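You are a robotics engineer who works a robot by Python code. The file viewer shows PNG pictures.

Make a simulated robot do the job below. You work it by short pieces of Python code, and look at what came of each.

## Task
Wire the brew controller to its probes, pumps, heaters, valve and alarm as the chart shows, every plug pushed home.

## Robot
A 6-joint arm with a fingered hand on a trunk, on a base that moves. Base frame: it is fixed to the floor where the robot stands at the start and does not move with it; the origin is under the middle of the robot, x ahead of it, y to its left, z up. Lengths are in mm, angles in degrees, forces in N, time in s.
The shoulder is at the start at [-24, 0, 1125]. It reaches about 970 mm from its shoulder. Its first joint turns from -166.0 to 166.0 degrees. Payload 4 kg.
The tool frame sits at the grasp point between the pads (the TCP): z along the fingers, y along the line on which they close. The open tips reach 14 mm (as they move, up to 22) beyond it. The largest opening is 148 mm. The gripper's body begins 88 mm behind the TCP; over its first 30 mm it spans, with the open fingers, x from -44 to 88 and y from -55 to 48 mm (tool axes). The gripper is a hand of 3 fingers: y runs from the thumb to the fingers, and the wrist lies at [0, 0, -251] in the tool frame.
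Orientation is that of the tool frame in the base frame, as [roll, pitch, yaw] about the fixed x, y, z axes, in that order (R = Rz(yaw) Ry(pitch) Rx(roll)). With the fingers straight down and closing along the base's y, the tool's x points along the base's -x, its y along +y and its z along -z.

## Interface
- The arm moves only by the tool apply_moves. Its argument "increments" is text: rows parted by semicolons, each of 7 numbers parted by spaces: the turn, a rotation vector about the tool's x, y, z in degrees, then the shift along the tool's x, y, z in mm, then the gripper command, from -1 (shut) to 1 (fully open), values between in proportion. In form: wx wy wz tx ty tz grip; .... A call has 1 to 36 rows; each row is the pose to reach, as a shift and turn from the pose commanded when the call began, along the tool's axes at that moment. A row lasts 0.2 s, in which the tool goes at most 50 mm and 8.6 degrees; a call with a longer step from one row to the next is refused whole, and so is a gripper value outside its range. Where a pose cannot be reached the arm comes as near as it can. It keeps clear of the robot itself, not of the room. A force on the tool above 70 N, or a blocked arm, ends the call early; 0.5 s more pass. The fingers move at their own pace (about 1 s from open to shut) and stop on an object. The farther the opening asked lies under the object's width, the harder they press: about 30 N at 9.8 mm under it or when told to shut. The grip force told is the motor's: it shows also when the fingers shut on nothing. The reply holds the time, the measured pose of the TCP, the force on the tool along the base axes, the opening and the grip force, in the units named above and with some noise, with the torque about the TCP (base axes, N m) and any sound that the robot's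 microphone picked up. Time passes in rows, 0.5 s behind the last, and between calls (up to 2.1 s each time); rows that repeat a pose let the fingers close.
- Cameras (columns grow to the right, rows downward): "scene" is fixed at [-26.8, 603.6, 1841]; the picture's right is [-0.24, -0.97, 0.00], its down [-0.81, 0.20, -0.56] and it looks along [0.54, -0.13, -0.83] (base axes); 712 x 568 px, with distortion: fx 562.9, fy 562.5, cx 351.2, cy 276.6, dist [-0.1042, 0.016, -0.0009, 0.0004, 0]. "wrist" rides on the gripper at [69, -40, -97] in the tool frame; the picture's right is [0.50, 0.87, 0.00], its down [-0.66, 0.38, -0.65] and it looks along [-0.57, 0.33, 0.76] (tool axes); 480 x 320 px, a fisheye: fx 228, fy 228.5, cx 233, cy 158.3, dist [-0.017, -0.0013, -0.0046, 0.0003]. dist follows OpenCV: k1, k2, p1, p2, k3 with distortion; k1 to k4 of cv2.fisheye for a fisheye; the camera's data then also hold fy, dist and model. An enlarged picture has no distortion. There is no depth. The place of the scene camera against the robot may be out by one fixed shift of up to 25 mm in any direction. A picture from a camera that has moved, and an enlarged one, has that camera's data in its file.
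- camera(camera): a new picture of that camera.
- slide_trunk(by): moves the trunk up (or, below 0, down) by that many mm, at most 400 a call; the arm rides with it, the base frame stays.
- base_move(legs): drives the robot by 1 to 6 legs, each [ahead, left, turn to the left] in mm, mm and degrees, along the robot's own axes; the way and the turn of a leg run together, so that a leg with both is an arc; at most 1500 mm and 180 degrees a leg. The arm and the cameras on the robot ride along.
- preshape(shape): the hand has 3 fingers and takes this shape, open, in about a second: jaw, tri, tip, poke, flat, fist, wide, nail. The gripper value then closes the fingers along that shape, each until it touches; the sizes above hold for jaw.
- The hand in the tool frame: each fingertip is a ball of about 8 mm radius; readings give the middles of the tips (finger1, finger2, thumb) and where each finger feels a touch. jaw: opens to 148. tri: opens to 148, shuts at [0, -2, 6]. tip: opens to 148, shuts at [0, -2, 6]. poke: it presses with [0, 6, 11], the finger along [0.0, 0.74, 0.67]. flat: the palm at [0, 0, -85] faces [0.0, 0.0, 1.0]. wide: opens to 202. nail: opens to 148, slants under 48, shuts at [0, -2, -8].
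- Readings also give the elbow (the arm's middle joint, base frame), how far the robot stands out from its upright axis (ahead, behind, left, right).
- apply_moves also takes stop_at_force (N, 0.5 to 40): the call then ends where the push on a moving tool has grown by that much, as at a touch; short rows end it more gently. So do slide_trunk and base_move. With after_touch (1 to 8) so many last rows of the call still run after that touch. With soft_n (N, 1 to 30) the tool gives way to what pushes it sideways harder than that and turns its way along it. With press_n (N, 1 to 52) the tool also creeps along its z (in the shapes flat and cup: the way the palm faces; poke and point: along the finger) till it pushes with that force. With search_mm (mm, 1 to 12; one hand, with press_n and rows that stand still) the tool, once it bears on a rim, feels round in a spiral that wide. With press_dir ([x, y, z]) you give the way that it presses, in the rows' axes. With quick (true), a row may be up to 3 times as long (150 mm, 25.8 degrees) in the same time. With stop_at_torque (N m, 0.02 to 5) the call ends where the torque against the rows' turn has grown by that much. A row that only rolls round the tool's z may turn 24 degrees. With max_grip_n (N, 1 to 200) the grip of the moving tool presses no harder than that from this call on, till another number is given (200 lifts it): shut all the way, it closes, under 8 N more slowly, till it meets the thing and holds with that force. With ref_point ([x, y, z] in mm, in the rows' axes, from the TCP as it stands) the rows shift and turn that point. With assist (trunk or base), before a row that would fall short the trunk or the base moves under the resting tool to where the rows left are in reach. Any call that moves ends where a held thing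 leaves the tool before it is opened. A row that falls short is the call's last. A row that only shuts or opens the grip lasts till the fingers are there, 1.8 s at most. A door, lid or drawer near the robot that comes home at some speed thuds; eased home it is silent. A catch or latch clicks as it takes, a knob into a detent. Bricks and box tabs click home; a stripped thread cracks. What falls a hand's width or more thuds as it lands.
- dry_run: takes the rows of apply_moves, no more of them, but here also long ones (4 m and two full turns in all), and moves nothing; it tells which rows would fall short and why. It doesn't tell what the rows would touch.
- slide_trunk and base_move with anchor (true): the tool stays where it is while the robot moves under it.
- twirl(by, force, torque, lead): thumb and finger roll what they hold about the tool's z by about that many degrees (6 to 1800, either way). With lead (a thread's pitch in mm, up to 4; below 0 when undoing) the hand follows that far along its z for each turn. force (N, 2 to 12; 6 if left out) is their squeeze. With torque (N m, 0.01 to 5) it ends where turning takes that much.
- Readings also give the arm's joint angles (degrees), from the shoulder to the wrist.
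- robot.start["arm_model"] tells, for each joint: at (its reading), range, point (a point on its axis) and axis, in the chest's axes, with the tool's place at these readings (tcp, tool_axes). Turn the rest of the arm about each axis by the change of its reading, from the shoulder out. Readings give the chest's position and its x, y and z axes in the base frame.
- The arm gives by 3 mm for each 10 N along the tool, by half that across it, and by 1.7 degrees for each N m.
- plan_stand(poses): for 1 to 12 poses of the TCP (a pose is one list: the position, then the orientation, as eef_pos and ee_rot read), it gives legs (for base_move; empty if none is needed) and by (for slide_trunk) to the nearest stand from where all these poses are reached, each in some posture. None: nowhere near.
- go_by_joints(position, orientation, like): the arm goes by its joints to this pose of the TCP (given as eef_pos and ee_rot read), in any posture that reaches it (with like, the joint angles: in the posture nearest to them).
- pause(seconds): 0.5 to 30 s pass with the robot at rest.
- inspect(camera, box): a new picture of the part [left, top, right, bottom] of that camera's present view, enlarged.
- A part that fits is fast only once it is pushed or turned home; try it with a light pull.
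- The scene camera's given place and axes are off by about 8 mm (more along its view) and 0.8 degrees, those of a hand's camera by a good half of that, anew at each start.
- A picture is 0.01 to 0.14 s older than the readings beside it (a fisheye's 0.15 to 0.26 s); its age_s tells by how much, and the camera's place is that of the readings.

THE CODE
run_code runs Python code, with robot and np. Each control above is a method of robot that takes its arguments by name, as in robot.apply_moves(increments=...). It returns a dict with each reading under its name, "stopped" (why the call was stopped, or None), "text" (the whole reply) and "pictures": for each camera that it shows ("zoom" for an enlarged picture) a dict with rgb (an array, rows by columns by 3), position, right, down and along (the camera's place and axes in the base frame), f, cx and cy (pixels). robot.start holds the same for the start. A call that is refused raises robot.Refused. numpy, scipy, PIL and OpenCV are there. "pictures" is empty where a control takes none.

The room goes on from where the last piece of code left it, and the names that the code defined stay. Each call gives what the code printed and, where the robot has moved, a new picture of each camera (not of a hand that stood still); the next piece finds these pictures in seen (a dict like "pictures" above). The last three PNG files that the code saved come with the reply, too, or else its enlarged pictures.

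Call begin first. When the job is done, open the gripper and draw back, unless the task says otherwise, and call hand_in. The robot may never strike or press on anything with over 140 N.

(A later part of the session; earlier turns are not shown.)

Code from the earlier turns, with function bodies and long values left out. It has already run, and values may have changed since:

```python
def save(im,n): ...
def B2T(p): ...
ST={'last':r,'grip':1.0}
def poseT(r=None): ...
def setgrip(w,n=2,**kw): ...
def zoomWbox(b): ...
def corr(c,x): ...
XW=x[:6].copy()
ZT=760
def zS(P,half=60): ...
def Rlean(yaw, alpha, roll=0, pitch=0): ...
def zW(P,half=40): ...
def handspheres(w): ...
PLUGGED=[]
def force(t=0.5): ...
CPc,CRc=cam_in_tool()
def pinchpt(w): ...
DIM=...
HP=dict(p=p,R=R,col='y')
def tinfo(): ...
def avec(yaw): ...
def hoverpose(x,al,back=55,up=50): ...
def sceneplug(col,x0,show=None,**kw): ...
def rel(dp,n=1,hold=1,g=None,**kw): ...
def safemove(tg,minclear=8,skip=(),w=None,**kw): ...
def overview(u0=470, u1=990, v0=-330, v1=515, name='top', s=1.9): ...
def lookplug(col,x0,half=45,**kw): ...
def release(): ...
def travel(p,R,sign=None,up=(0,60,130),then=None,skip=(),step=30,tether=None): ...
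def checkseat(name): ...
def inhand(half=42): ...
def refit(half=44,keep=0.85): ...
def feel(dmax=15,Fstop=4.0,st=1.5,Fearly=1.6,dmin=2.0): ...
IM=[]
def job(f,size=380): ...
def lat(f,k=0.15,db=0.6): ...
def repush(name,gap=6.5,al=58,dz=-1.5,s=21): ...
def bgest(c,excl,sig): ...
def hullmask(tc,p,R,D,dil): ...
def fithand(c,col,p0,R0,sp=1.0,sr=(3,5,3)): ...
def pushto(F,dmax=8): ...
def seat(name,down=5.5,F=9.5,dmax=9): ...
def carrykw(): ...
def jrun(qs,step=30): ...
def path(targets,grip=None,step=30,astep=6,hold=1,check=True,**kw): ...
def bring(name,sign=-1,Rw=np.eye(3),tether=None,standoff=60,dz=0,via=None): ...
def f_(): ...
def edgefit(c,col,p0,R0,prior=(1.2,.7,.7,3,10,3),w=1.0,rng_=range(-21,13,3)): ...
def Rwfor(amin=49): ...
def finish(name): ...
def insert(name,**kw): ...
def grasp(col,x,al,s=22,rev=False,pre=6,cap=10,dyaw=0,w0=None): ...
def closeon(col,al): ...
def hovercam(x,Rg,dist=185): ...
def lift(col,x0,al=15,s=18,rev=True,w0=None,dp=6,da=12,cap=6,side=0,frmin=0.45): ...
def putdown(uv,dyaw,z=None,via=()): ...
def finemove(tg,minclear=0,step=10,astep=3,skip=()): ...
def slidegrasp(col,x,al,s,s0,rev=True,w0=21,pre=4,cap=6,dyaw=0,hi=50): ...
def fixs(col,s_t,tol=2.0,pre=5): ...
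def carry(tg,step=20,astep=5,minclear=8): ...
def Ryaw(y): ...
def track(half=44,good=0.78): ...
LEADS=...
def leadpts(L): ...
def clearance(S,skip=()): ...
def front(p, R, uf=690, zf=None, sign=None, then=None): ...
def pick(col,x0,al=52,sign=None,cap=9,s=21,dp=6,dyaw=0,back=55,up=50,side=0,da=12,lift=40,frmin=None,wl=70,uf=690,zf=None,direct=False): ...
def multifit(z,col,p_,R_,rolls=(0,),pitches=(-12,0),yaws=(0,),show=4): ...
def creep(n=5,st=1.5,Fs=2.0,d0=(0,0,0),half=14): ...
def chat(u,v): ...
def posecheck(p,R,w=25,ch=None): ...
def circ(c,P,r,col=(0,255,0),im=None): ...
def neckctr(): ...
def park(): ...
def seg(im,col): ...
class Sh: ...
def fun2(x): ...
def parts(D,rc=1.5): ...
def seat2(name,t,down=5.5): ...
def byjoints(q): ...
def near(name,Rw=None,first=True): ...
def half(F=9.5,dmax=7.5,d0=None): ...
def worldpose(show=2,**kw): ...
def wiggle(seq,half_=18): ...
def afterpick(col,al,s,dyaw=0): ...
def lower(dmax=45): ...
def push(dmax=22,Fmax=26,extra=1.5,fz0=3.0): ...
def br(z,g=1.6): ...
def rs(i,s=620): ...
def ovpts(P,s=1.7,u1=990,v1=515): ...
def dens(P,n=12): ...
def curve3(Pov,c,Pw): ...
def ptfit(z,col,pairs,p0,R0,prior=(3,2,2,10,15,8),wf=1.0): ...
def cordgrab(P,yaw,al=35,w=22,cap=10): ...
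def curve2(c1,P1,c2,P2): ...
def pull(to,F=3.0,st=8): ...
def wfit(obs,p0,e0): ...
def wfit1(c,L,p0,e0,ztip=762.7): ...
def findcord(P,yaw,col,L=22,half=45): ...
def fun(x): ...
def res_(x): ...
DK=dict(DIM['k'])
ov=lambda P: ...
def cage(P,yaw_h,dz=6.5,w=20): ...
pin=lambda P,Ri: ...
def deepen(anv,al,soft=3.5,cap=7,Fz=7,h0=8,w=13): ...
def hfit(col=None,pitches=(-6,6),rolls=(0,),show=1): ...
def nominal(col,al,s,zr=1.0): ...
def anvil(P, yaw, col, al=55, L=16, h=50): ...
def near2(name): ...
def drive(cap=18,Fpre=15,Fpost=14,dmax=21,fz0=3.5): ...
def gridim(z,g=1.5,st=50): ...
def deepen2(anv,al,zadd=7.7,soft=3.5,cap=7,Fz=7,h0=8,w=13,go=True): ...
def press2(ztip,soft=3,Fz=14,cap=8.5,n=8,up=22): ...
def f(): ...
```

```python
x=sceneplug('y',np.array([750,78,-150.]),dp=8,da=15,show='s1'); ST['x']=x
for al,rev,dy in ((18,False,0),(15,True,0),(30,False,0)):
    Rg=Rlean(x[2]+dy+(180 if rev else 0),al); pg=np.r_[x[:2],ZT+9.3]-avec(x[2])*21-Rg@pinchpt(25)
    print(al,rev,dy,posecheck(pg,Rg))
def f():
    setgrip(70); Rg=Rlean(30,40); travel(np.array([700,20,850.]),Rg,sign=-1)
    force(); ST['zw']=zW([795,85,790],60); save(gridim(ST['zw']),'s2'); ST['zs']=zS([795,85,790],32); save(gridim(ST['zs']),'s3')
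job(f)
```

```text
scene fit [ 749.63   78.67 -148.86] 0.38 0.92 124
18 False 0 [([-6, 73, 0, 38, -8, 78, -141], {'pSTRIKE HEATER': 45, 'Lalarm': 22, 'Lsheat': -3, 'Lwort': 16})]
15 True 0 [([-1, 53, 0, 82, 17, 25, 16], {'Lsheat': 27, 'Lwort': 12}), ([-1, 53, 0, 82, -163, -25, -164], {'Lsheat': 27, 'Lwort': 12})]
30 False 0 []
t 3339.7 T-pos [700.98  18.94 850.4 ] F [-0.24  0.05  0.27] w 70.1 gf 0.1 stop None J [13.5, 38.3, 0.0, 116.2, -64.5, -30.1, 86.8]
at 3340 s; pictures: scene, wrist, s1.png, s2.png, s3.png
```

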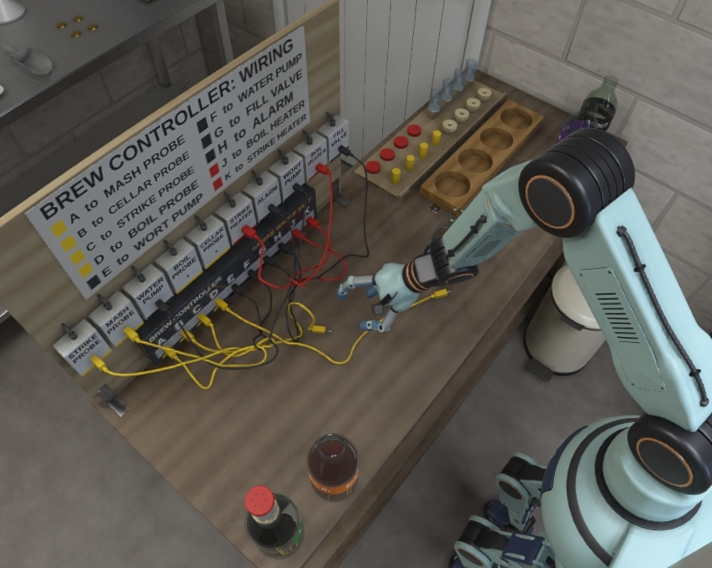

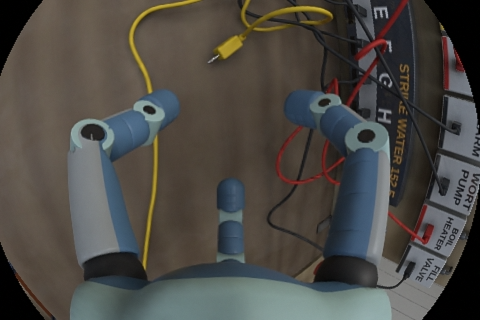

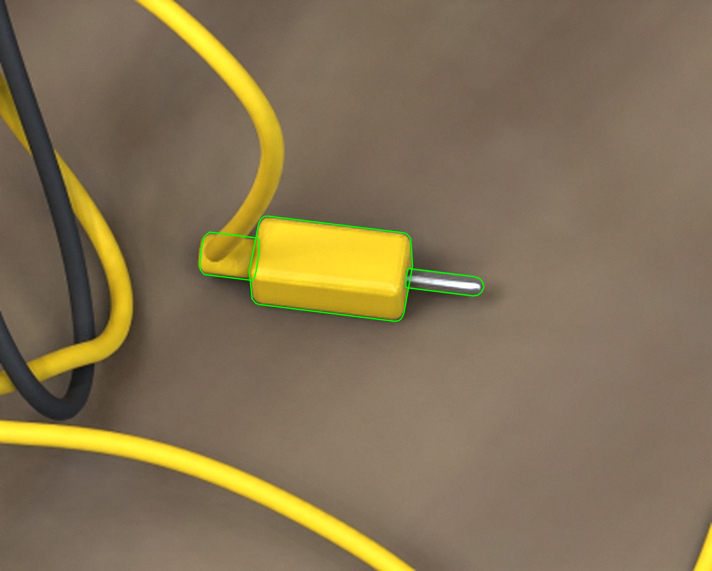

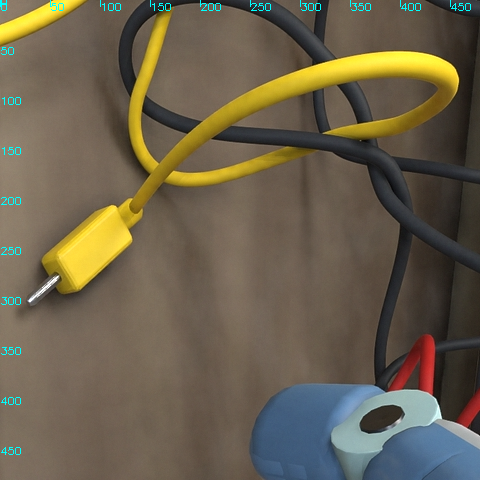

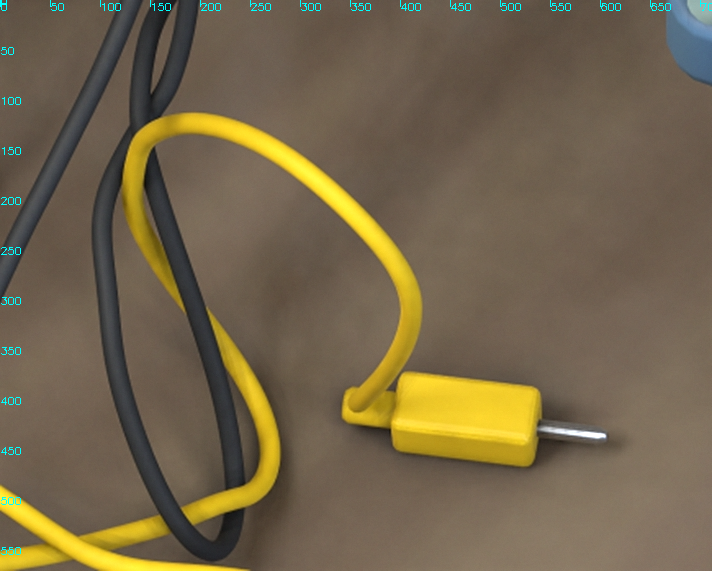

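```python
P1=[(358,405),(395,365),(410,300),(375,235),(310,175),(250,138),(195,122),(150,135),(133,185),(150,250),(190,310),(235,370),(268,450)]
P2=[(135,207),(165,168),(210,122),(260,88),(320,66),(390,60),(435,68),(450,85),(430,110),(385,128),(330,138),(280,157),(220,176),(175,178),(145,150),(137,100)]
print(curve2(ST['zs'],P1,ST['zw'],P2).round(1))
```

```text
[[769.1 106.8 792.3   0.2]
 [764.1 100.9 805.5   0.1]
 [754.5 104.6 845.3   0. ]
 [761.4 105.1 861.8   0. ]
 [783.9  98.3 850.4   0. ]
 [791.1 105.2 864.7   0. ]
 [807.1 103.8 852.    0. ]
 [811.5 111.2 852.1   0.1]
 [822.2 108.3 819.6   0.1]
 [805.9 120.3 828.5   0.1]
 [813.1 106.9 780.3   0.1]
 [792.  116.  792.8   0.1]
 [785.5 116.3 769.1   0. ]]
at 3340 s; pictures: none, as the robot has not moved
```

```python
x=ST['x']
for al in (25,35,45):
    Rg=Rlean(x[2]+180,al); pg=np.r_[x[:2],ZT+9.3]-avec(x[2])*11-Rg@pinchpt(25)
    H=handspheres(25); Sx=H[:,:3]@Rg.T+pg
    arch=dens(np.array([[782,98,766],[769,104,792],[760,103,815],[755,104,845],[770,104,860],[791,105,862],[811,108,850],[820,110,820]],float),5) if False else None
    A_=np.array([[782,98,766],[775,101,780],[769,104,792],[763,103,808],[758,103,825],[755,104,845],[762,104,855],[775,104,861],[791,105,862],[811,108,850],[820,110,820]],float)
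    d=(np.linalg.norm(Sx[:,None]-A_[None],axis=2)-H[:,3:4]).min()
    print(al,round(d,1),posecheck(pg,Rg))
    for P,hd in (((705,-50),86),((705,-40),75),((710,-60),70)):
        print('   ',P,hd,posecheck(*pin((*P,770),Rlean(hd,al))))
```

```text
25 0.5 [([1, 51, 0, 93, -119, -15, 151], {'Lsheat': 29, 'Lwort': 33}), ([1, 51, 0, 93, 61, 15, -29], {'Lsheat': 29, 'Lwort': 33})]
    (705, -50) 86 [([19, 57, 0, 78, -144, -50, 109], {'wheat': 19}), ([19, 57, 0, 78, 36, 50, -71], {'wheat': 19})]
    (705, -40) 75 [([18, 54, 0, 84, -138, -44, 114], {'wheat': 18}), ([18, 54, 0, 84, 42, 44, -66], {'wheat': 18})]
    (710, -60) 70 [([20, 55, 0, 84, -137, -43, 116], {'wheat': 5}), ([20, 55, 0, 84, 43, 43, -64], {'wheat': 5})]
35 1.6 [([4, 51, 0, 99, -69, -21, 99], {'Lsheat': 28, 'Lwort': 45}), ([4, 51, 0, 99, 111, 21, -81], {'Lsheat': 28, 'Lwort': 45})]
    (705, -50) 86 [([23, 61, 0, 74, -137, -59, 103], {'wheat': -11}), ([23, 61, 0, 74, 43, 59, -78], {'wheat': -11})]
    (705, -40) 75 [([22, 57, 0, 82, -129, -51, 104], {'wheat': -24}), ([22, 57, 0, 82, 51, 51, -76], {'wheat': -24})]
    (710, -60) 70 [([24, 58, 0, 82, -127, -50, 105], {'wheat': -33}), ([24, 58, 0, 82, 53, 50, -75], {'wheat': -33})]
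45 3.3 [([6, 53, 0, 104, -51, -34, 79], {'Lsheat': 30}), ([6, 53, 0, 104, 129, 34, -101], {'Lsheat': 30})]
    (705, -50) 86 [([25, 66, 0, 68, -131, -69, 98], {'wheat': -25}), ([25, 66, 0, 68, 49, 69, -82], {'wheat': -25})]
    (705, -40) 75 [([25, 62, 0, 79, -122, -60, 97], {'wheat': -54}), ([25, 62, 0, 79, 58, 60, -83], {'wheat': -54})]
    (710, -60) 70 [([27, 62, 0, 79, -120, -59, 98], {'wheat': -56}), ([27, 62, 0, 79, 60, 59, -82], {'wheat': -56})]
at 3340 s; pictures: none, as the robot has not moved
```

```python
def f():
    x=ST['x']; Rg=Rlean(x[2]+180,27); setgrip(50); pg=np.r_[x[:2],ZT+9.3]-avec(x[2])*10-Rg@pinchpt(25)
    ph=pg+avec(x[2])*45+[0,0,45]
    safemove([(ph,Rg)],step=18); x,fr,im=lookplug('y',x,dp=6,da=12); IM.append(im); ST['x']=x
job(f,500)
```

```text
wrist fit [ 749.82   79.42 -148.73] 0.14 1.0 122
t 3342.7 T-pos [726.38  63.82 823.  ] F [0.15 0.53 0.19] w 50.3 gf 0.0 stop None J [4.7, 41.9, 0.0, 104.4, -102.7, -16.3, 131.0]
at 3343 s; pictures: scene, wrist, a.png
```

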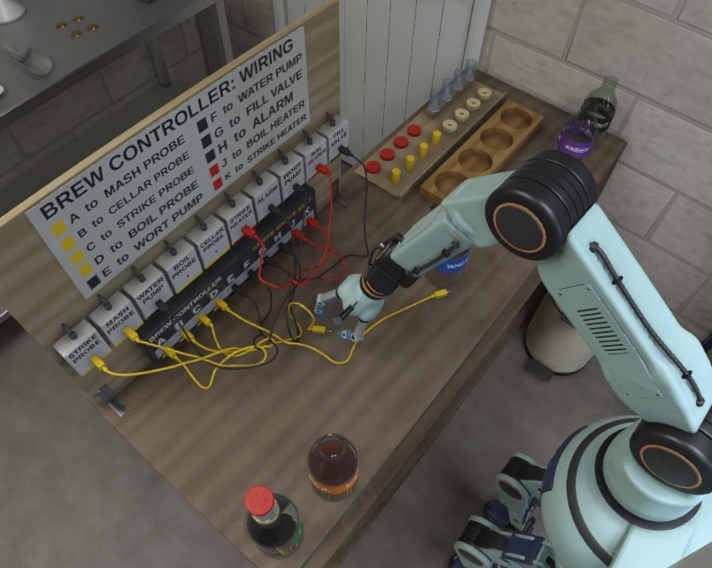

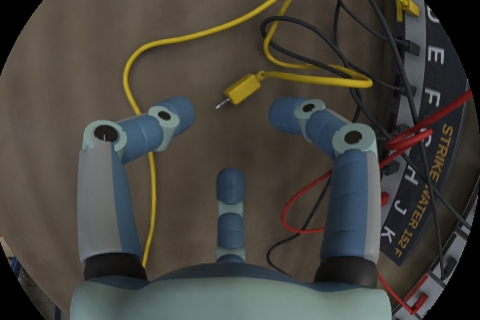

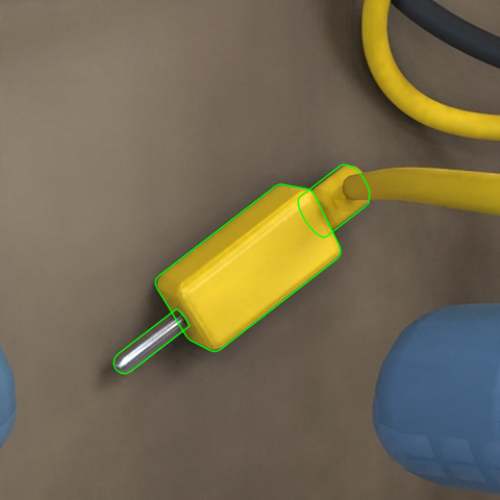

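```python
def f():
    x=ST['x']
    grasp('y',x,27,s=9.5,rev=True,pre=4,cap=6,w0=27); rel([0,0,0],hold=2,max_grip_n=8); rel([0,0,14],n=3,hold=3); tinfo(); IM.append(br(inhand(70),1.4))
job(f,560)
```

```text
z 780.7 F [-1.49  0.35  5.45] tipz [784.4 770.2 770.5] r [20.  21.6 20.9] w 26.0 gf 0.1 [(2, [0.9, -2.2, -10.3], np.float64(760.2))]
   z 777.8 F [-0.98 -0.13  3.58] tipz [779.8 769.6 771.2] r [11.9 14.8 13.3] w 13.9 gf 6.2 [(0, [0.3, -0.9, -8.1], np.float64(771.8)), (1, [-3.0, 5.6, 0.6], np.float64(770.2)), (2, [4.9, -3.4, -0.5], np.float64(770.7))]
   z 789.9 F [ 0.59 -0.1   0.05] tipz [790.  782.2 781.4] r [10.  14.2 13.2] w 12.1 gf 5.5 [(0, [3.2, -2.9, -8.0], np.float64(781.9)), (1, [-4.2, 4.6, 0.5], np.float64(782.7)), (2, [3.2, -4.9, 0.8], np.float64(782.2))]
t 3360.1 T-pos [763.6  85.4 789.9] F [ 0.59 -0.1   0.05] w 12.1 gf 5.5 stop None J [2.0, 49.1, 0.0, 94.9, -109.8, -15.5, 140.7]
at 3360 s; pictures: scene, wrist, a.png
```

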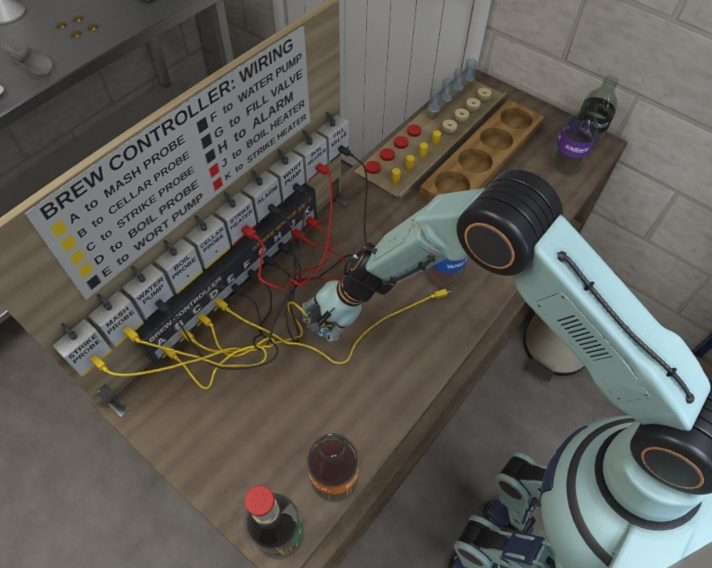

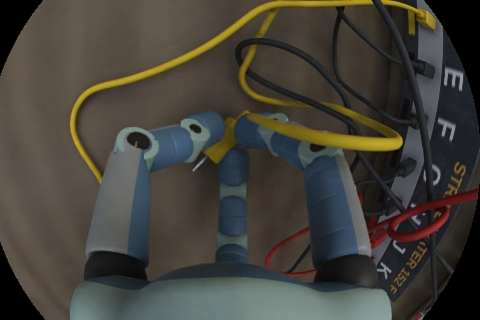

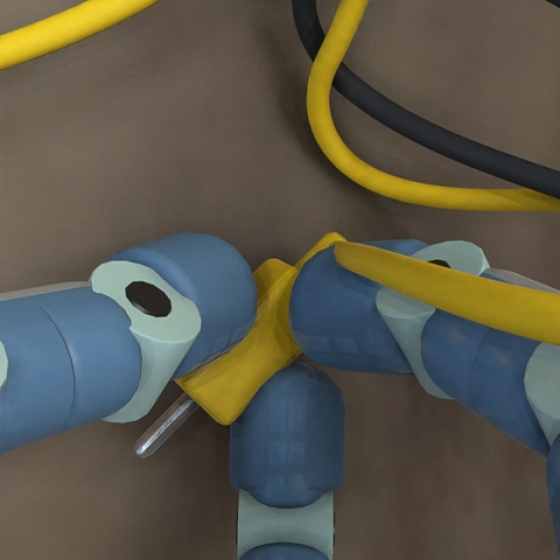

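```python
def f():
    carry([pin((735,45,786),Rlean(50,26)),pin((715,-5,786),Rlean(68,25)),pin((708,-42,786),Rlean(80,24))],step=10,astep=4); tinfo(); IM.append(br(inhand(70),1.4))
job(f,560)
```

```text
q [  18.   53.    0.   82. -143.  -47.  115.] err 0.0 jump 3 marg 21 clear {'wheat': 35, 'table': 14, 'Lsheat': 25}
cable force [ 0.1  -0.09  0.29] 12.1
   z 796.1 F [ 0.1  -0.09  0.29] tipz [795.6 788.5 787.8] r [10.  14.2 13.2] w 12.1 gf 5.6 [(0, [3.9, 0.8, -7.7], np.float64(787.9)), (1, [-6.5, -0.0, 0.8], np.float64(789.3)), (2, [5.8, -0.7, 0.6], np.float64(788.3))]
t 3366.6 T-pos [709.18 -36.75 796.1 ] F [ 0.1  -0.09  0.29] w 12.1 gf 5.6 stop None J [18.0, 53.3, 0.0, 82.3, -142.8, -47.0, 114.2]
at 3367 s; pictures: scene, wrist, a.png
```

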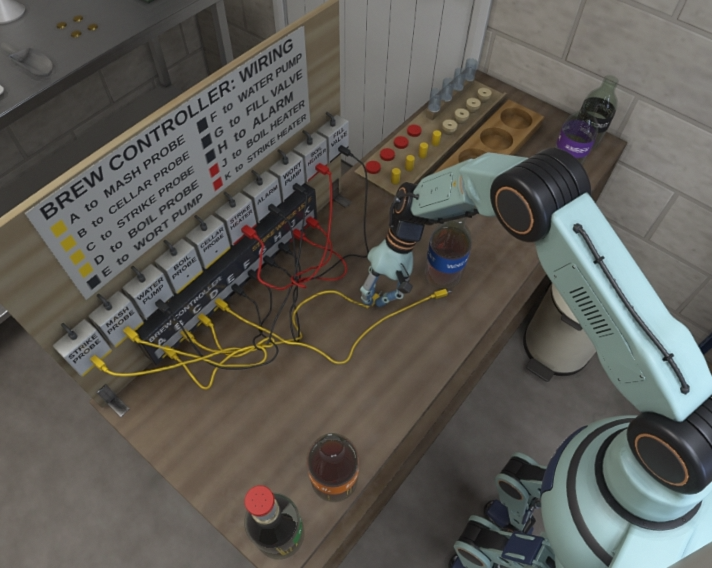

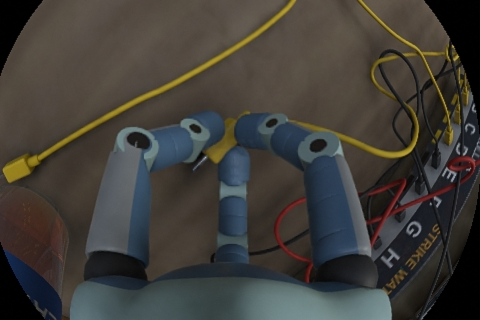

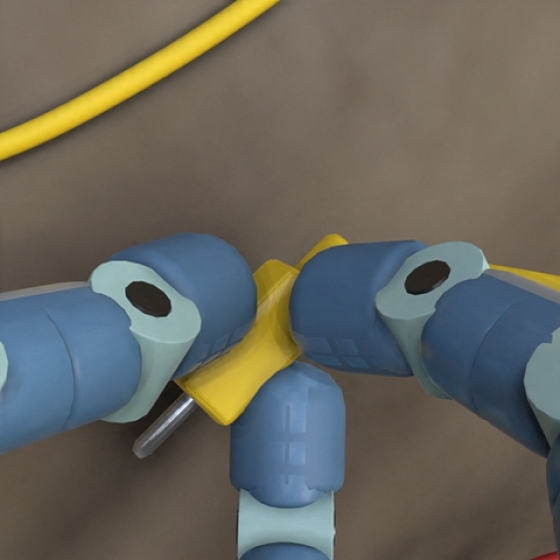

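```python
def f():
    carry([pin((712,-68,785),Rlean(84,20))],step=10,astep=4); HP['col']='y'
    lower(); rel([0,0,45],n=3); setgrip(70); force(); IM.append(br(inhand(110),1.4))
    IM.append(br(zS([735,10,775],55),1.4))
job(f,600)
```

```text
q [  19.   55.    0.   78. -150.  -49.  116.] err 0.2 jump 3 marg 14 clear {'wheat': 36, 'table': 17}
cable force [ 0.33  0.09 -0.26] 12.1
t 3379.4 T-pos [712.13 -59.82 852.1 ] F [-0.12  0.05  0.09] w 68.5 gf 0.0 stop None J [18.8, 48.0, 0.0, 80.4, -151.8, -52.5, 118.4]
at 3379 s; pictures: scene, wrist, a.png
```

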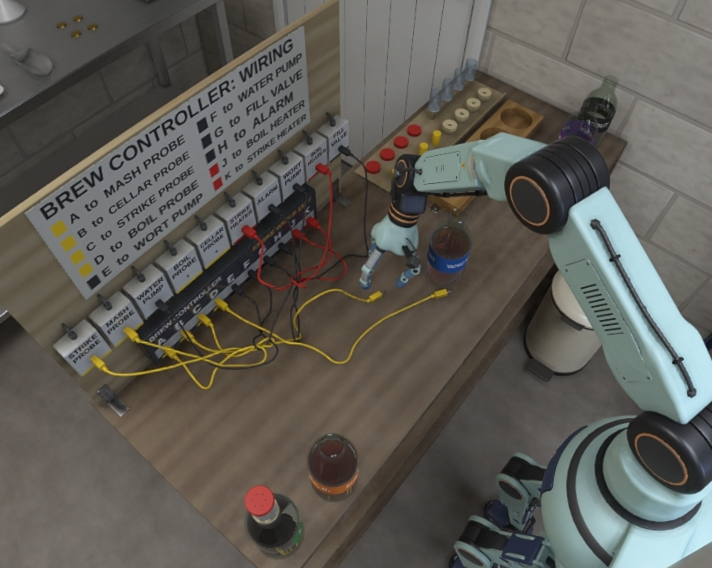

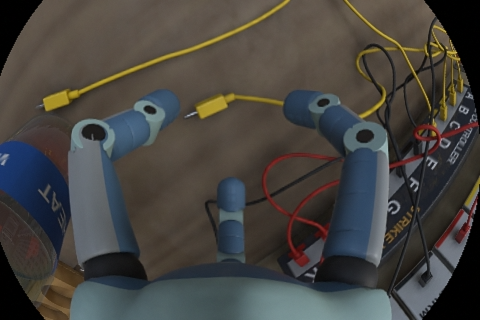

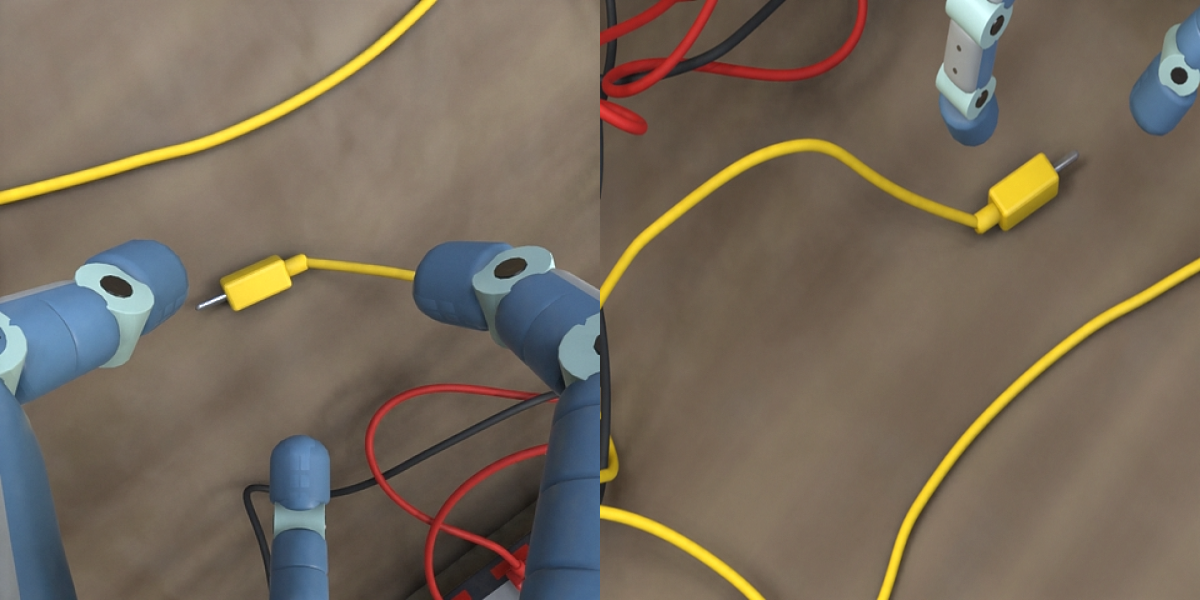

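```python
def f():
    x,fr,im=lookplug('y',np.array([708,-72,-95.]),dp=12,da=20); ST['x']=x
    ph,pg,Rg=hoverpose(x,53,back=50,up=70); print(posecheck(ph,Rg,w=70))
    p,R=poseT()
    safemove([(np.r_[705,-20,880],Rlean(30,25)),(np.r_[700,0,880],Rlean(-40,35)),(ph,Rg)],step=20,astep=7)
    x,fr,im=lookplug('y',x,dp=6,da=12); IM.append(im); ST['x']=x
job(f,500)
```

```text
wrist fit [ 714.22  -70.65 -107.43] 0.33 1.0 122
[([-12, 70, 0, 48, 135, -89, 16], {'Lalarm': 28, 'Lsheat': 23}), ([-12, 70, 0, 49, -45, 89, -164], {'Lalarm': 28, 'Lsheat': 23})]
HALT refused q [-12.  70.   0.  48. 135. -89.  16.] err 0.2 jump 55 marg 15 clear {'Lalarm': 28, 'Lsheat': 24}
t 3379.9 T-pos [712.13 -59.82 852.1 ] F [-0.51 -0.04  0.22] w 68.5 gf 0.1 stop None J [18.8, 48.0, 0.0, 80.4, -151.8, -52.5, 118.4]
at 3380 s; pictures: scene, wrist, 4240_zoom.png
```

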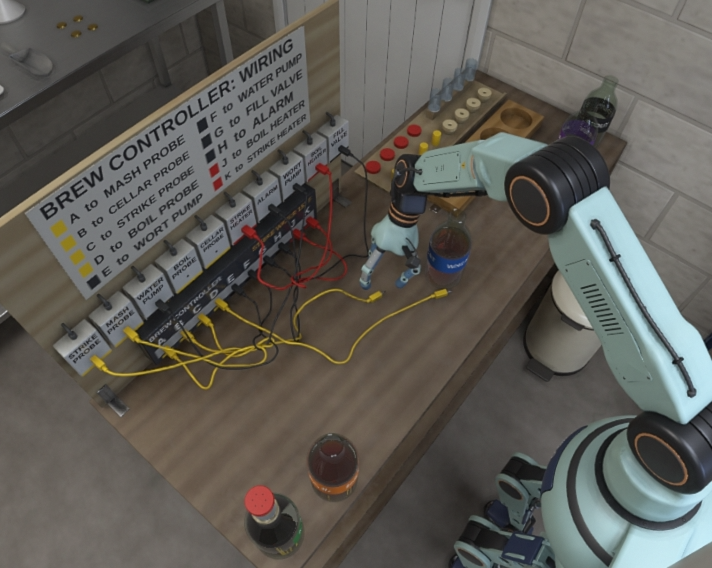

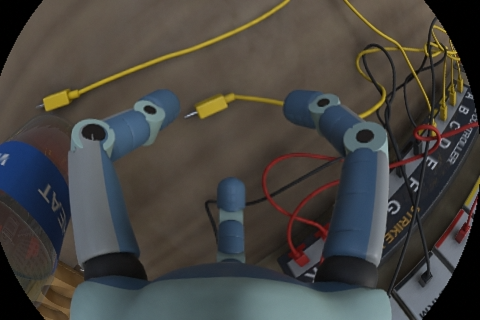

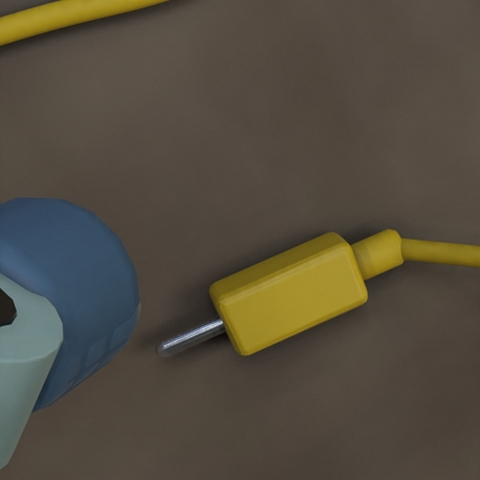

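```python
def f():
    x=ST['x']; ph,pg,Rg=hoverpose(x,53,back=35,up=65); print(posecheck(pg,Rg,w=25))
    safemove([(np.r_[710,0,890],Rlean(60,35)),(np.r_[700,10,890],Rlean(10,55)),(np.r_[700,0,870],Rlean(-60,55)),(ph,Rg)],step=20,astep=6)
    x,fr,im=lookplug('y',x,dp=6,da=12); IM.append(im); ST['x']=x
job(f,500)
```

```text
[([-8, 74, 0, 52, 132, -81, 19], {'Lalarm': 24, 'Lsheat': 18, 'Lwort': 40}), ([-8, 74, 0, 52, -48, 81, -161], {'Lalarm': 24, 'Lsheat': 18, 'Lwort': 40})]
wrist fit [ 724.19  -34.41 -104.37] 0.31 1.0 99
t 3388.2 T-pos [731.   -19.41 846.3 ] F [-0.35 -0.11  0.04] w 68.9 gf 0.0 stop None J [-10.6, 68.7, 0.0, 51.6, 134.1, -86.7, 16.4]
at 3388 s; pictures: scene, wrist, a.png
```

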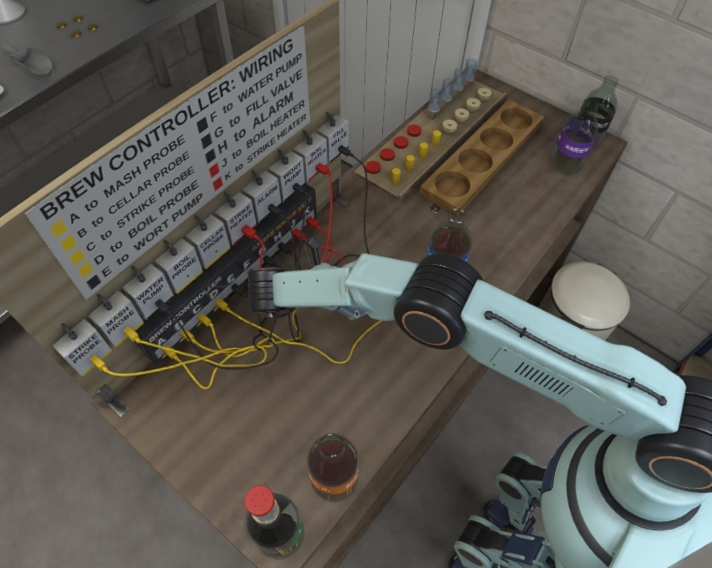

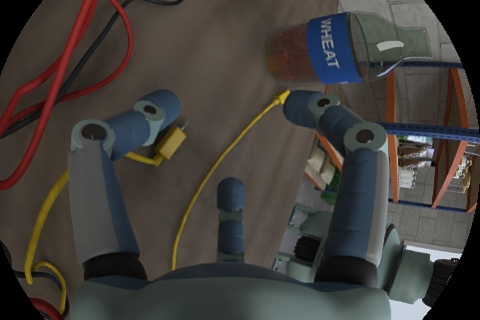

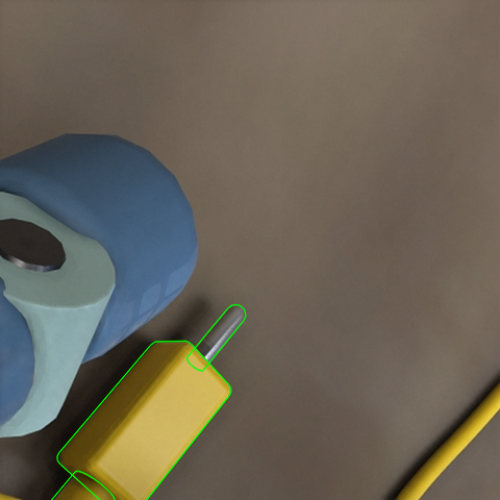

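```python
p,R=poseT(); print('cam',p+R@CPc)
x=ST['x']; ph,pg,Rg=hoverpose(x,53); print('cam at grasp',pg+Rg@CPc,posecheck(pg,Rg))
for dy in (10,20):
    ph,pg,Rg=hoverpose(x+[0,0,dy],53); print(dy,'cam at grasp',pg+Rg@CPc,posecheck(pg,Rg))
save(br(zS([800,30,860],60),1.4),'s1')
z=corr(zoomWbox([0,20,280,300]),XW); save(gridim(z,1.6),'s2')
```

```text
cam [814.94  19.28 943.21]
cam at grasp [811.17  28.62 877.85] [([-11, 75, 0, 49, 132, -83, 18], {'Lalarm': 8, 'Lsheat': 4, 'Lwort': 21}), ([-11, 75, 0, 49, -48, 83, -162], {'Lalarm': 8, 'Lsheat': 4, 'Lwort': 21})]
10 cam at grasp [798.9   42.77 877.85] [([-12, 69, 0, 63, 125, -73, 21], {'Lalarm': 23, 'Lsheat': 16, 'Lwort': 29}), ([-12, 69, 0, 64, -55, 73, -159], {'Lalarm': 23, 'Lsheat': 16, 'Lwort': 29})]
20 cam at grasp [784.36  54.57 877.85] [([-13, 65, 0, 75, 117, -65, 24], {'Lalarm': 41, 'Lsheat': 17, 'Lwort': 40}), ([-13, 65, 0, 75, -63, 65, -156], {'Lalarm': 41, 'Lsheat': 17, 'Lwort': 40})]
at 3388 s; pictures: s1.png, s2.png
```

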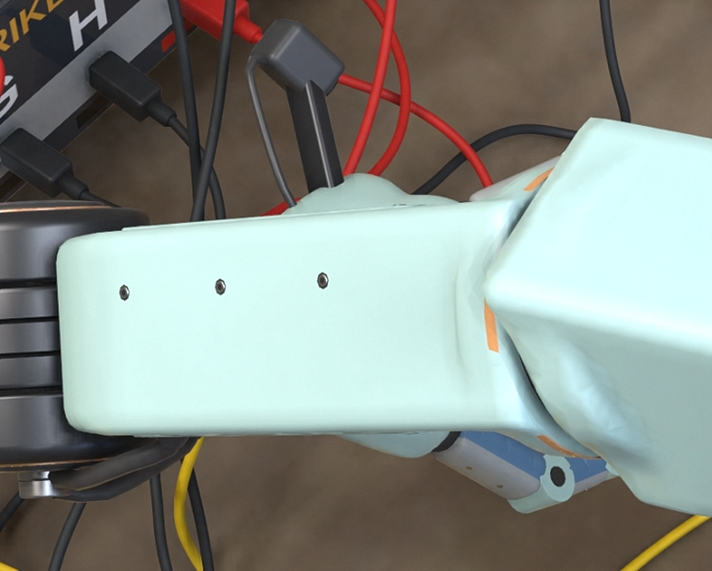

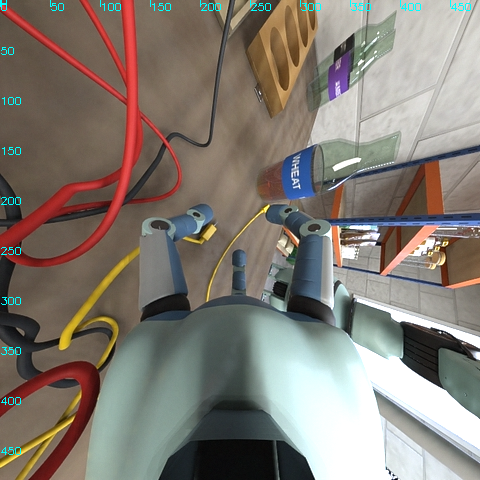

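```python
x=ST['x']
for al,dy in ((20,0),(25,10),(30,10),(35,15),(45,20)):
    Rg=Rlean(x[2]+dy,al); pg=np.r_[x[:2],ZT+9.3]-avec(x[2])*21-Rg@pinchpt(25)
    print(al,dy,'cam',(pg+Rg@CPc).round(0),posecheck(pg,Rg)[:1])
def f():
    Rg=Rlean(x[2]+15,28); safemove([(np.r_[690,-15,850],Rg)],step=15,astep=5)
    x2,fr,im=lookplug('y',x,dp=10,da=12); IM.append(im); ST['x']=x2
    ST['zw']=zW([765,35,790],95); save(gridim(ST['zw']),'s2'); ST['zs']=zS([765,35,790],42); save(gridim(ST['zs']),'s3')
job(f,500)
```

```text
20 0 cam [794. -39. 893.] [([-1, 58, 0, 73, 155, -50, 4], {})]
25 10 cam [798. -17. 894.] [([-4, 57, 0, 76, 146, -49, 4], {'Lalarm': 38, 'Lsheat': 39})]
30 10 cam [799.  -6. 893.] [([-5, 59, 0, 74, 141, -53, 8], {'Lalarm': 31, 'Lsheat': 34})]
35 15 cam [798.  11. 891.] [([-7, 59, 0, 76, 133, -53, 11], {'Lalarm': 26, 'Lsheat': 31, 'Lwort': 41})]
45 20 cam [793.  37. 885.] [([-11, 62, 0, 77, 122, -58, 19], {'Lalarm': 30, 'Lsheat': 26, 'Lwort': 36})]
wrist fit [724.01 -34.98 -97.89] 0.32 1.0 103
t 3390.6 T-pos [687.83 -14.26 850.7 ] F [-0.3  -0.19 -0.05] w 68.9 gf 0.1 stop None J [-5.8, 44.6, 0.0, 90.8, 139.9, -48.0, 6.0]
at 3391 s; pictures: scene, wrist, s2.png, s3.png, a.png
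```

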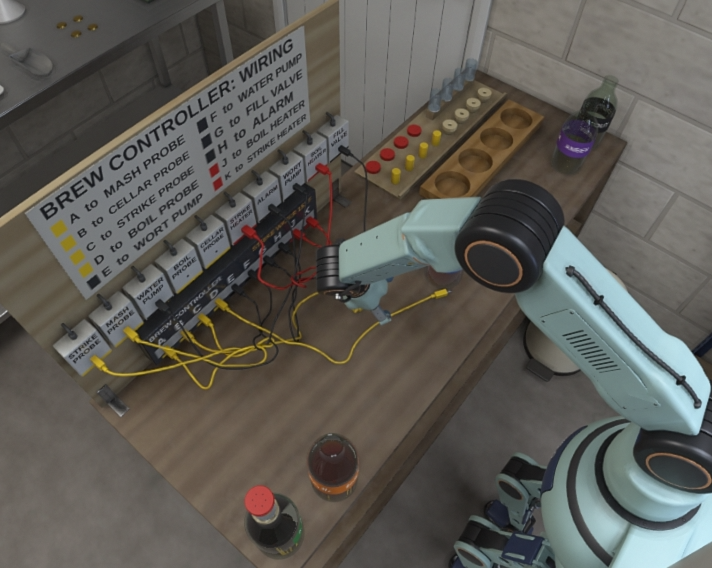

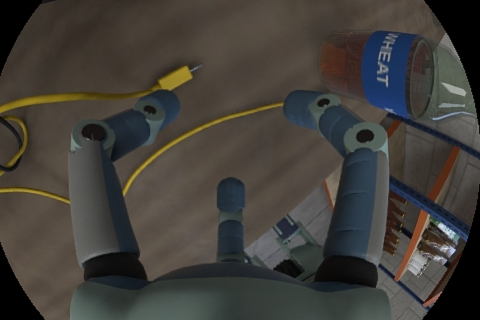

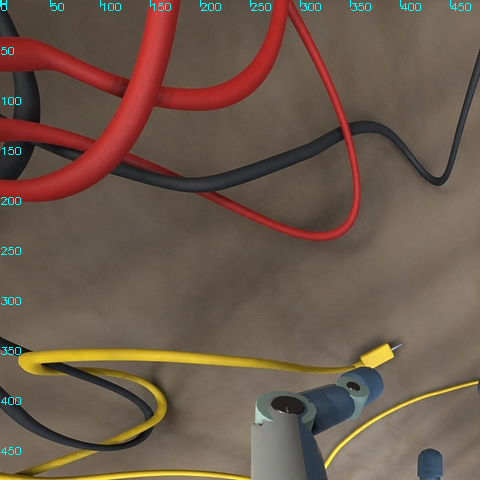

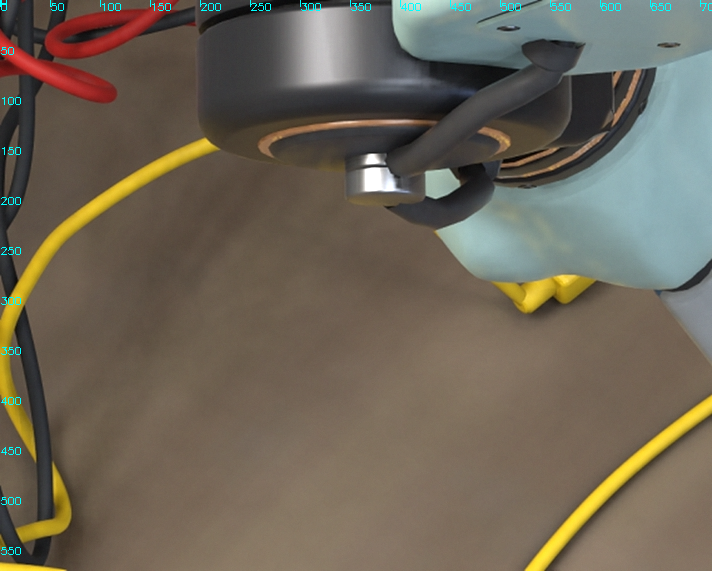

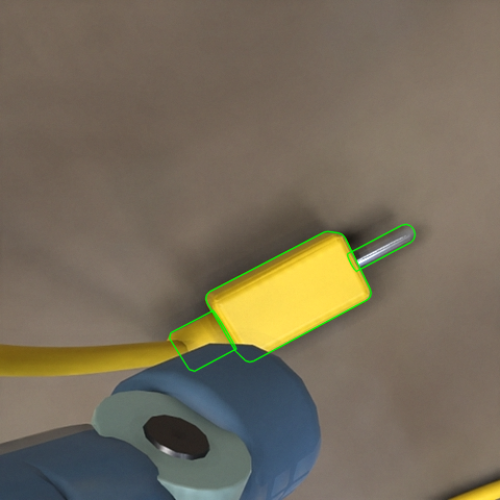

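```python
def f():
    x=ST['x']; Rg=Rlean(x[2]+4,30); setgrip(40); pg=np.r_[x[:2],ZT+9.3]-avec(x[2])*21-Rg@pinchpt(25)
    safemove([(pg+[-10,-3,45],Rg)],step=15)
    x2,fr,im=lookplug('y',x,dp=8,da=12); IM.append(im)
    if fr>0.7: x=x2
    grasp('y',x,30,s=21.5,pre=4,cap=6,dyaw=3); rel([0,0,0],hold=2,max_grip_n=8); rel([0,0,24],n=4,hold=3); tinfo(); IM.append(br(inhand(50),1.4))
job(f,500)
```

```text
wrist fit [723.56 -34.54 -98.06] 0.66 0.65 31
   z 780.6 F [ 0.56 -0.24  5.53] tipz [785.6 770.2 769.6] r [19.4 19.9 20.6] w 25.1 gf 0.1 [(2, [-1.9, -0.1, -9.8], np.float64(759.8))]
   z 778.0 F [0.88 0.33 2.95] tipz [780.6 769.9 770. ] r [10.9 14.5 14.6] w 15.8 gf 5.6 [(0, [-3.5, -2.2, -9.0], np.float64(771.6)), (1, [5.9, 0.8, 0.2], np.float64(770.1)), (2, [-4.8, -0.4, -4.0], np.float64(766.0))]
   z 800.0 F [ 0.11 -0.15 -0.01] tipz [800.2 792.  790.9] r [ 9.2 14.1 14.4] w 12.2 gf 5.8 [(0, [-4.8, -1.9, -7.7], np.float64(792.5)), (1, [5.1, 0.6, -0.4], np.float64(791.6)), (2, [-5.7, 1.4, -0.1], np.float64(790.8))]
t 3411.0 T-pos [726.76 -20.21 800.  ] F [ 0.11 -0.15 -0.01] w 12.2 gf 5.8 stop None J [-5.5, 56.5, 0.0, 75.5, 141.4, -54.0, 7.8]
at 3411 s; pictures: scene, wrist, a.png
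```

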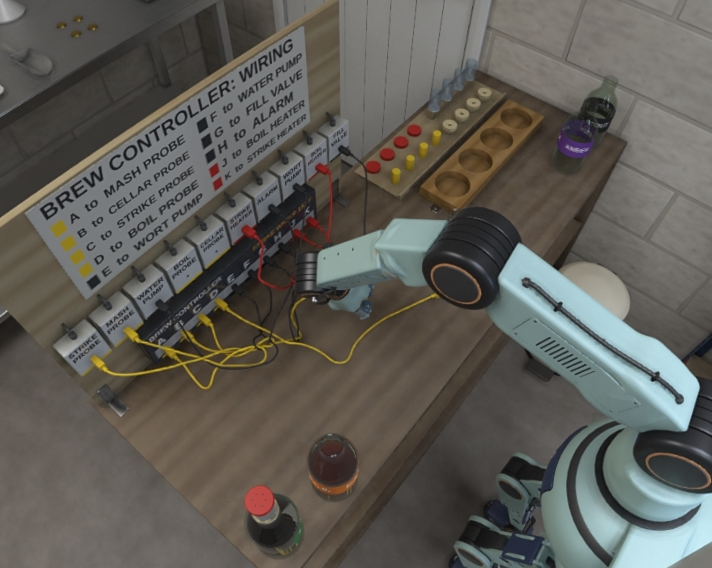

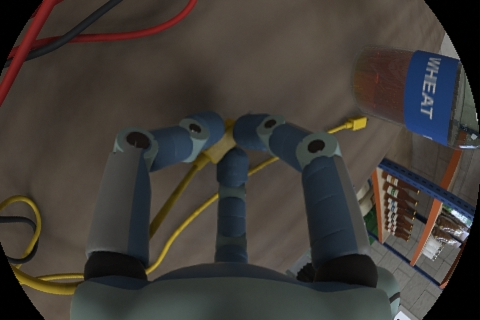

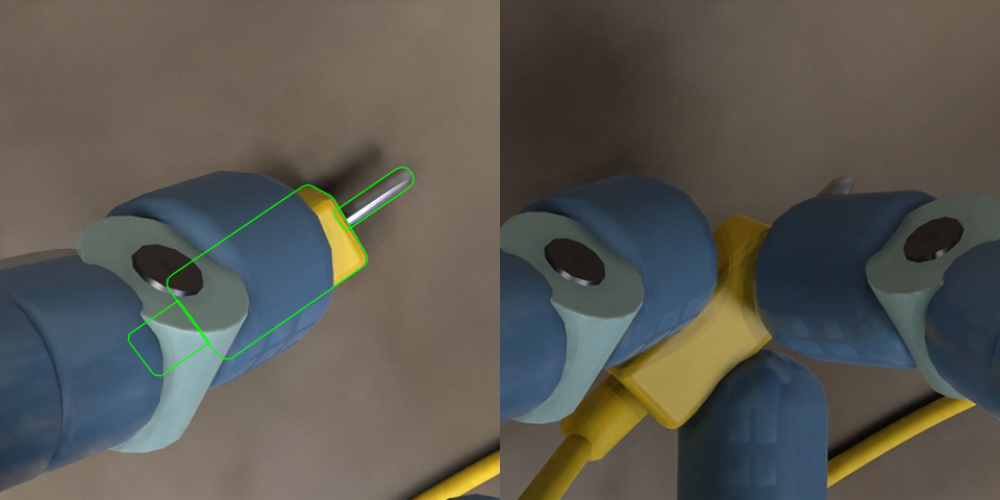

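```python
def f():
    carry([pin((708,-35,800),Rlean(-90,45))],step=10,astep=4)
    deepen([705,-45,-90],55,h0=14,w=14,cap=8,Fz=4)
    ST['A']=anvil([676,-5],-100,'y',L=16); tinfo()
job(f,500)
```

```text
q [ -9.  57.   0.  81. 124. -60.  20.] err 0.0 jump 4 marg 27 clear {'table': 26}
cable force [ 0.09 -0.04  0.31] 12.8
   z 781.9 F [-0.3  -0.75  1.31] tipz [785.8 773.8 773.2] r [ 7.6 15.2 12.8] w 11.0 gf 3.2 [(0, [-3.9, -6.4, -6.4], np.float64(779.4)), (1, [5.8, -0.3, 0.2], np.float64(774.0)), (2, [-5.2, -1.1, -0.9], np.float64(772.3))]
   z 776.1 F [ 1.36 -0.11  6.7 ] tipz [780.  768.9 769.3] r [ 7.6 13.4 10.7] w 9.8 gf 3.1 [(1, [4.3, 2.3, 1.0], np.float64(769.9)), (2, [-3.8, -3.0, -5.2], np.float64(764.1))]
   z 795.6 F [-0.11 -0.07  0.05] tipz [799.1 787.6 787.5] r [ 5.4 12.6 11.6] w 9.3 gf 3.7 [(1, [4.1, 0.6, 0.6], np.float64(788.2)), (2, [-4.0, 0.7, -0.2], np.float64(787.4))]
cord [674.9  -4.8 762. ] -102.6 n 33 width 4.4 res 0.15
   z 810.3 F [-0.24  0.11 -0.11] tipz [813.4 803.8 801.1] r [ 6.1 12.9 13.1] w 9.4 gf 4.3 [(1, [4.5, -0.2, -0.2], np.float64(803.6)), (2, [-5.1, 0.1, 0.6], np.float64(801.7))]
t 3426.9 T-pos [620.23  17.59 810.3 ] F [-0.24  0.11 -0.11] w 9.4 gf 4.3 stop None J [-17.9, 58.8, 0.0, 86.7, 128.2, -72.2, 36.3]
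at 3427 s; pictures: scene, wrist, a.png
```

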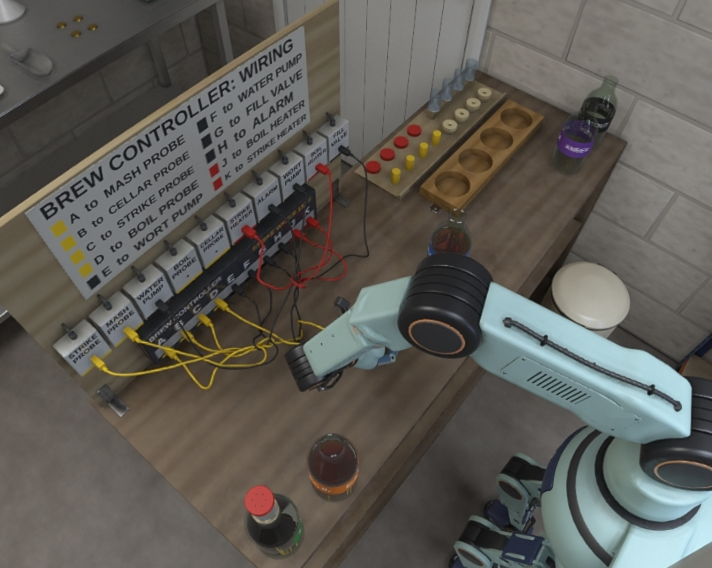

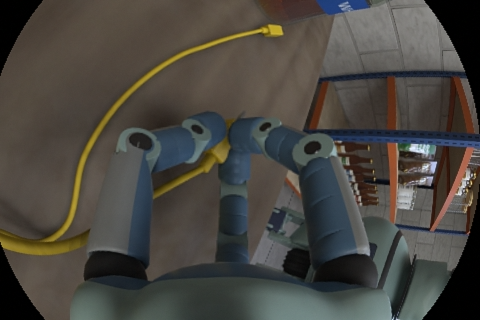

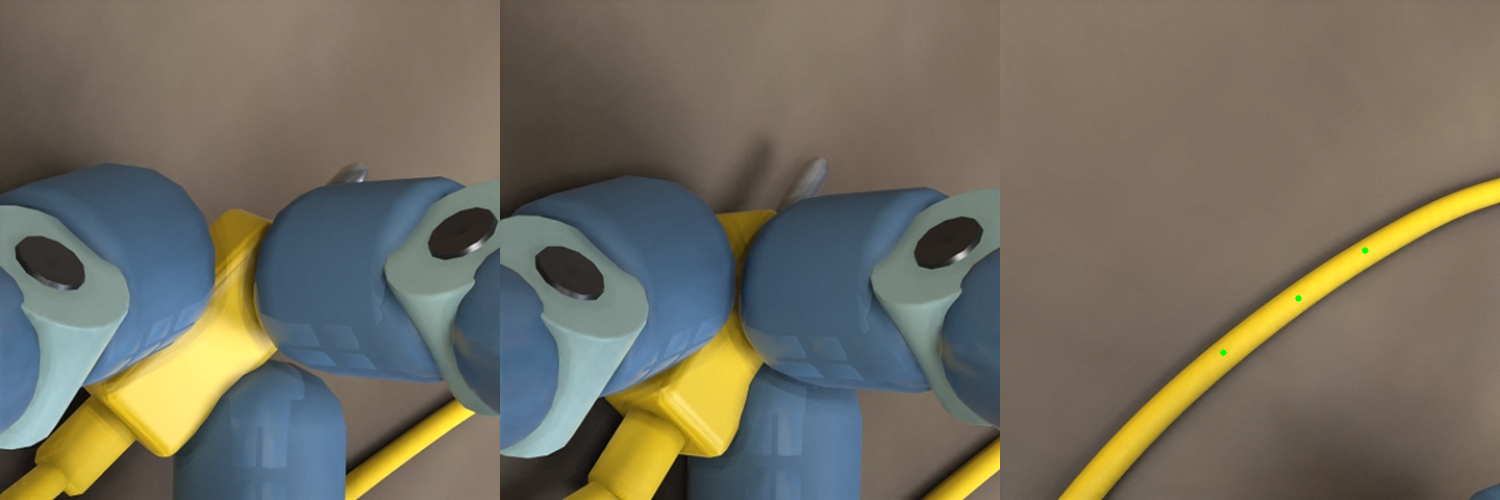

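```python
def f():
    deepen(ST['A'],55,h0=9,w=11,cap=8.5,Fz=8)
    nominal('y',55,18,zr=0); hfit(rolls=(-8,0,8)); ST['z']=inhand(44); save(gridim(ST['z'],1.6),'s1')
job(f,500)
```

```text
z 782.1 F [ 0.2  -0.39  0.38] tipz [785.7 775.  772.3] r [ 6.9 13.4 13. ] w 7.4 gf 3.1 [(1, [4.9, -1.4, -0.3], np.float64(774.7)), (2, [-5.5, 1.1, 2.1], np.float64(774.4))]
   z 777.0 F [-1.15 -0.86  9.14] tipz [781.2 773.6 768.9] r [ 8.8 12.3 10.8] w 6.5 gf 3.1 [(0, [-6.3, -4.0, -5.3], np.float64(775.9)), (1, [4.8, -1.3, -1.3], np.float64(772.3)), (2, [-4.8, 1.9, 0.3], np.float64(769.3))]
   z 797.0 F [-0.18 -0.07 -0.24] tipz [799.4 790.7 788.4] r [ 5.7 12.2 11. ] w 6.7 gf 5.1 [(0, [-1.9, -0.1, -6.5], np.float64(792.9)), (1, [4.0, -0.7, 0.8], np.float64(791.5)), (2, [-4.6, 0.9, 1.0], np.float64(789.5))]
(8, 6, 0) [-0.4 -0.1  1.2  1.1  0.1  0.9] 0.528 lean 61 [[-13.1, 2.3, 11.1], [-16.0, -11.1, 4.1], [-16.4, 9.2, -1.7]]
(0, 6, 0) [-0.2 -0.4  0.6 -0.3  0.5  0.6] 0.514 lean 61 [[-13.4, 1.0, 11.9], [-16.1, -11.1, 2.8], [-16.6, 9.9, 0.5]]
  world yaw,pitch(+down),roll [-101.7    6.2    9.4]
t 3438.4 T-pos [675.77  -4.35 797.  ] F [-0.18 -0.07 -0.24] w 6.7 gf 5.1 stop None J [-13.9, 66.0, 0.0, 70.2, 129.9, -76.9, 28.1]
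at 3438 s; pictures: scene, wrist, s1.png, a.png
```

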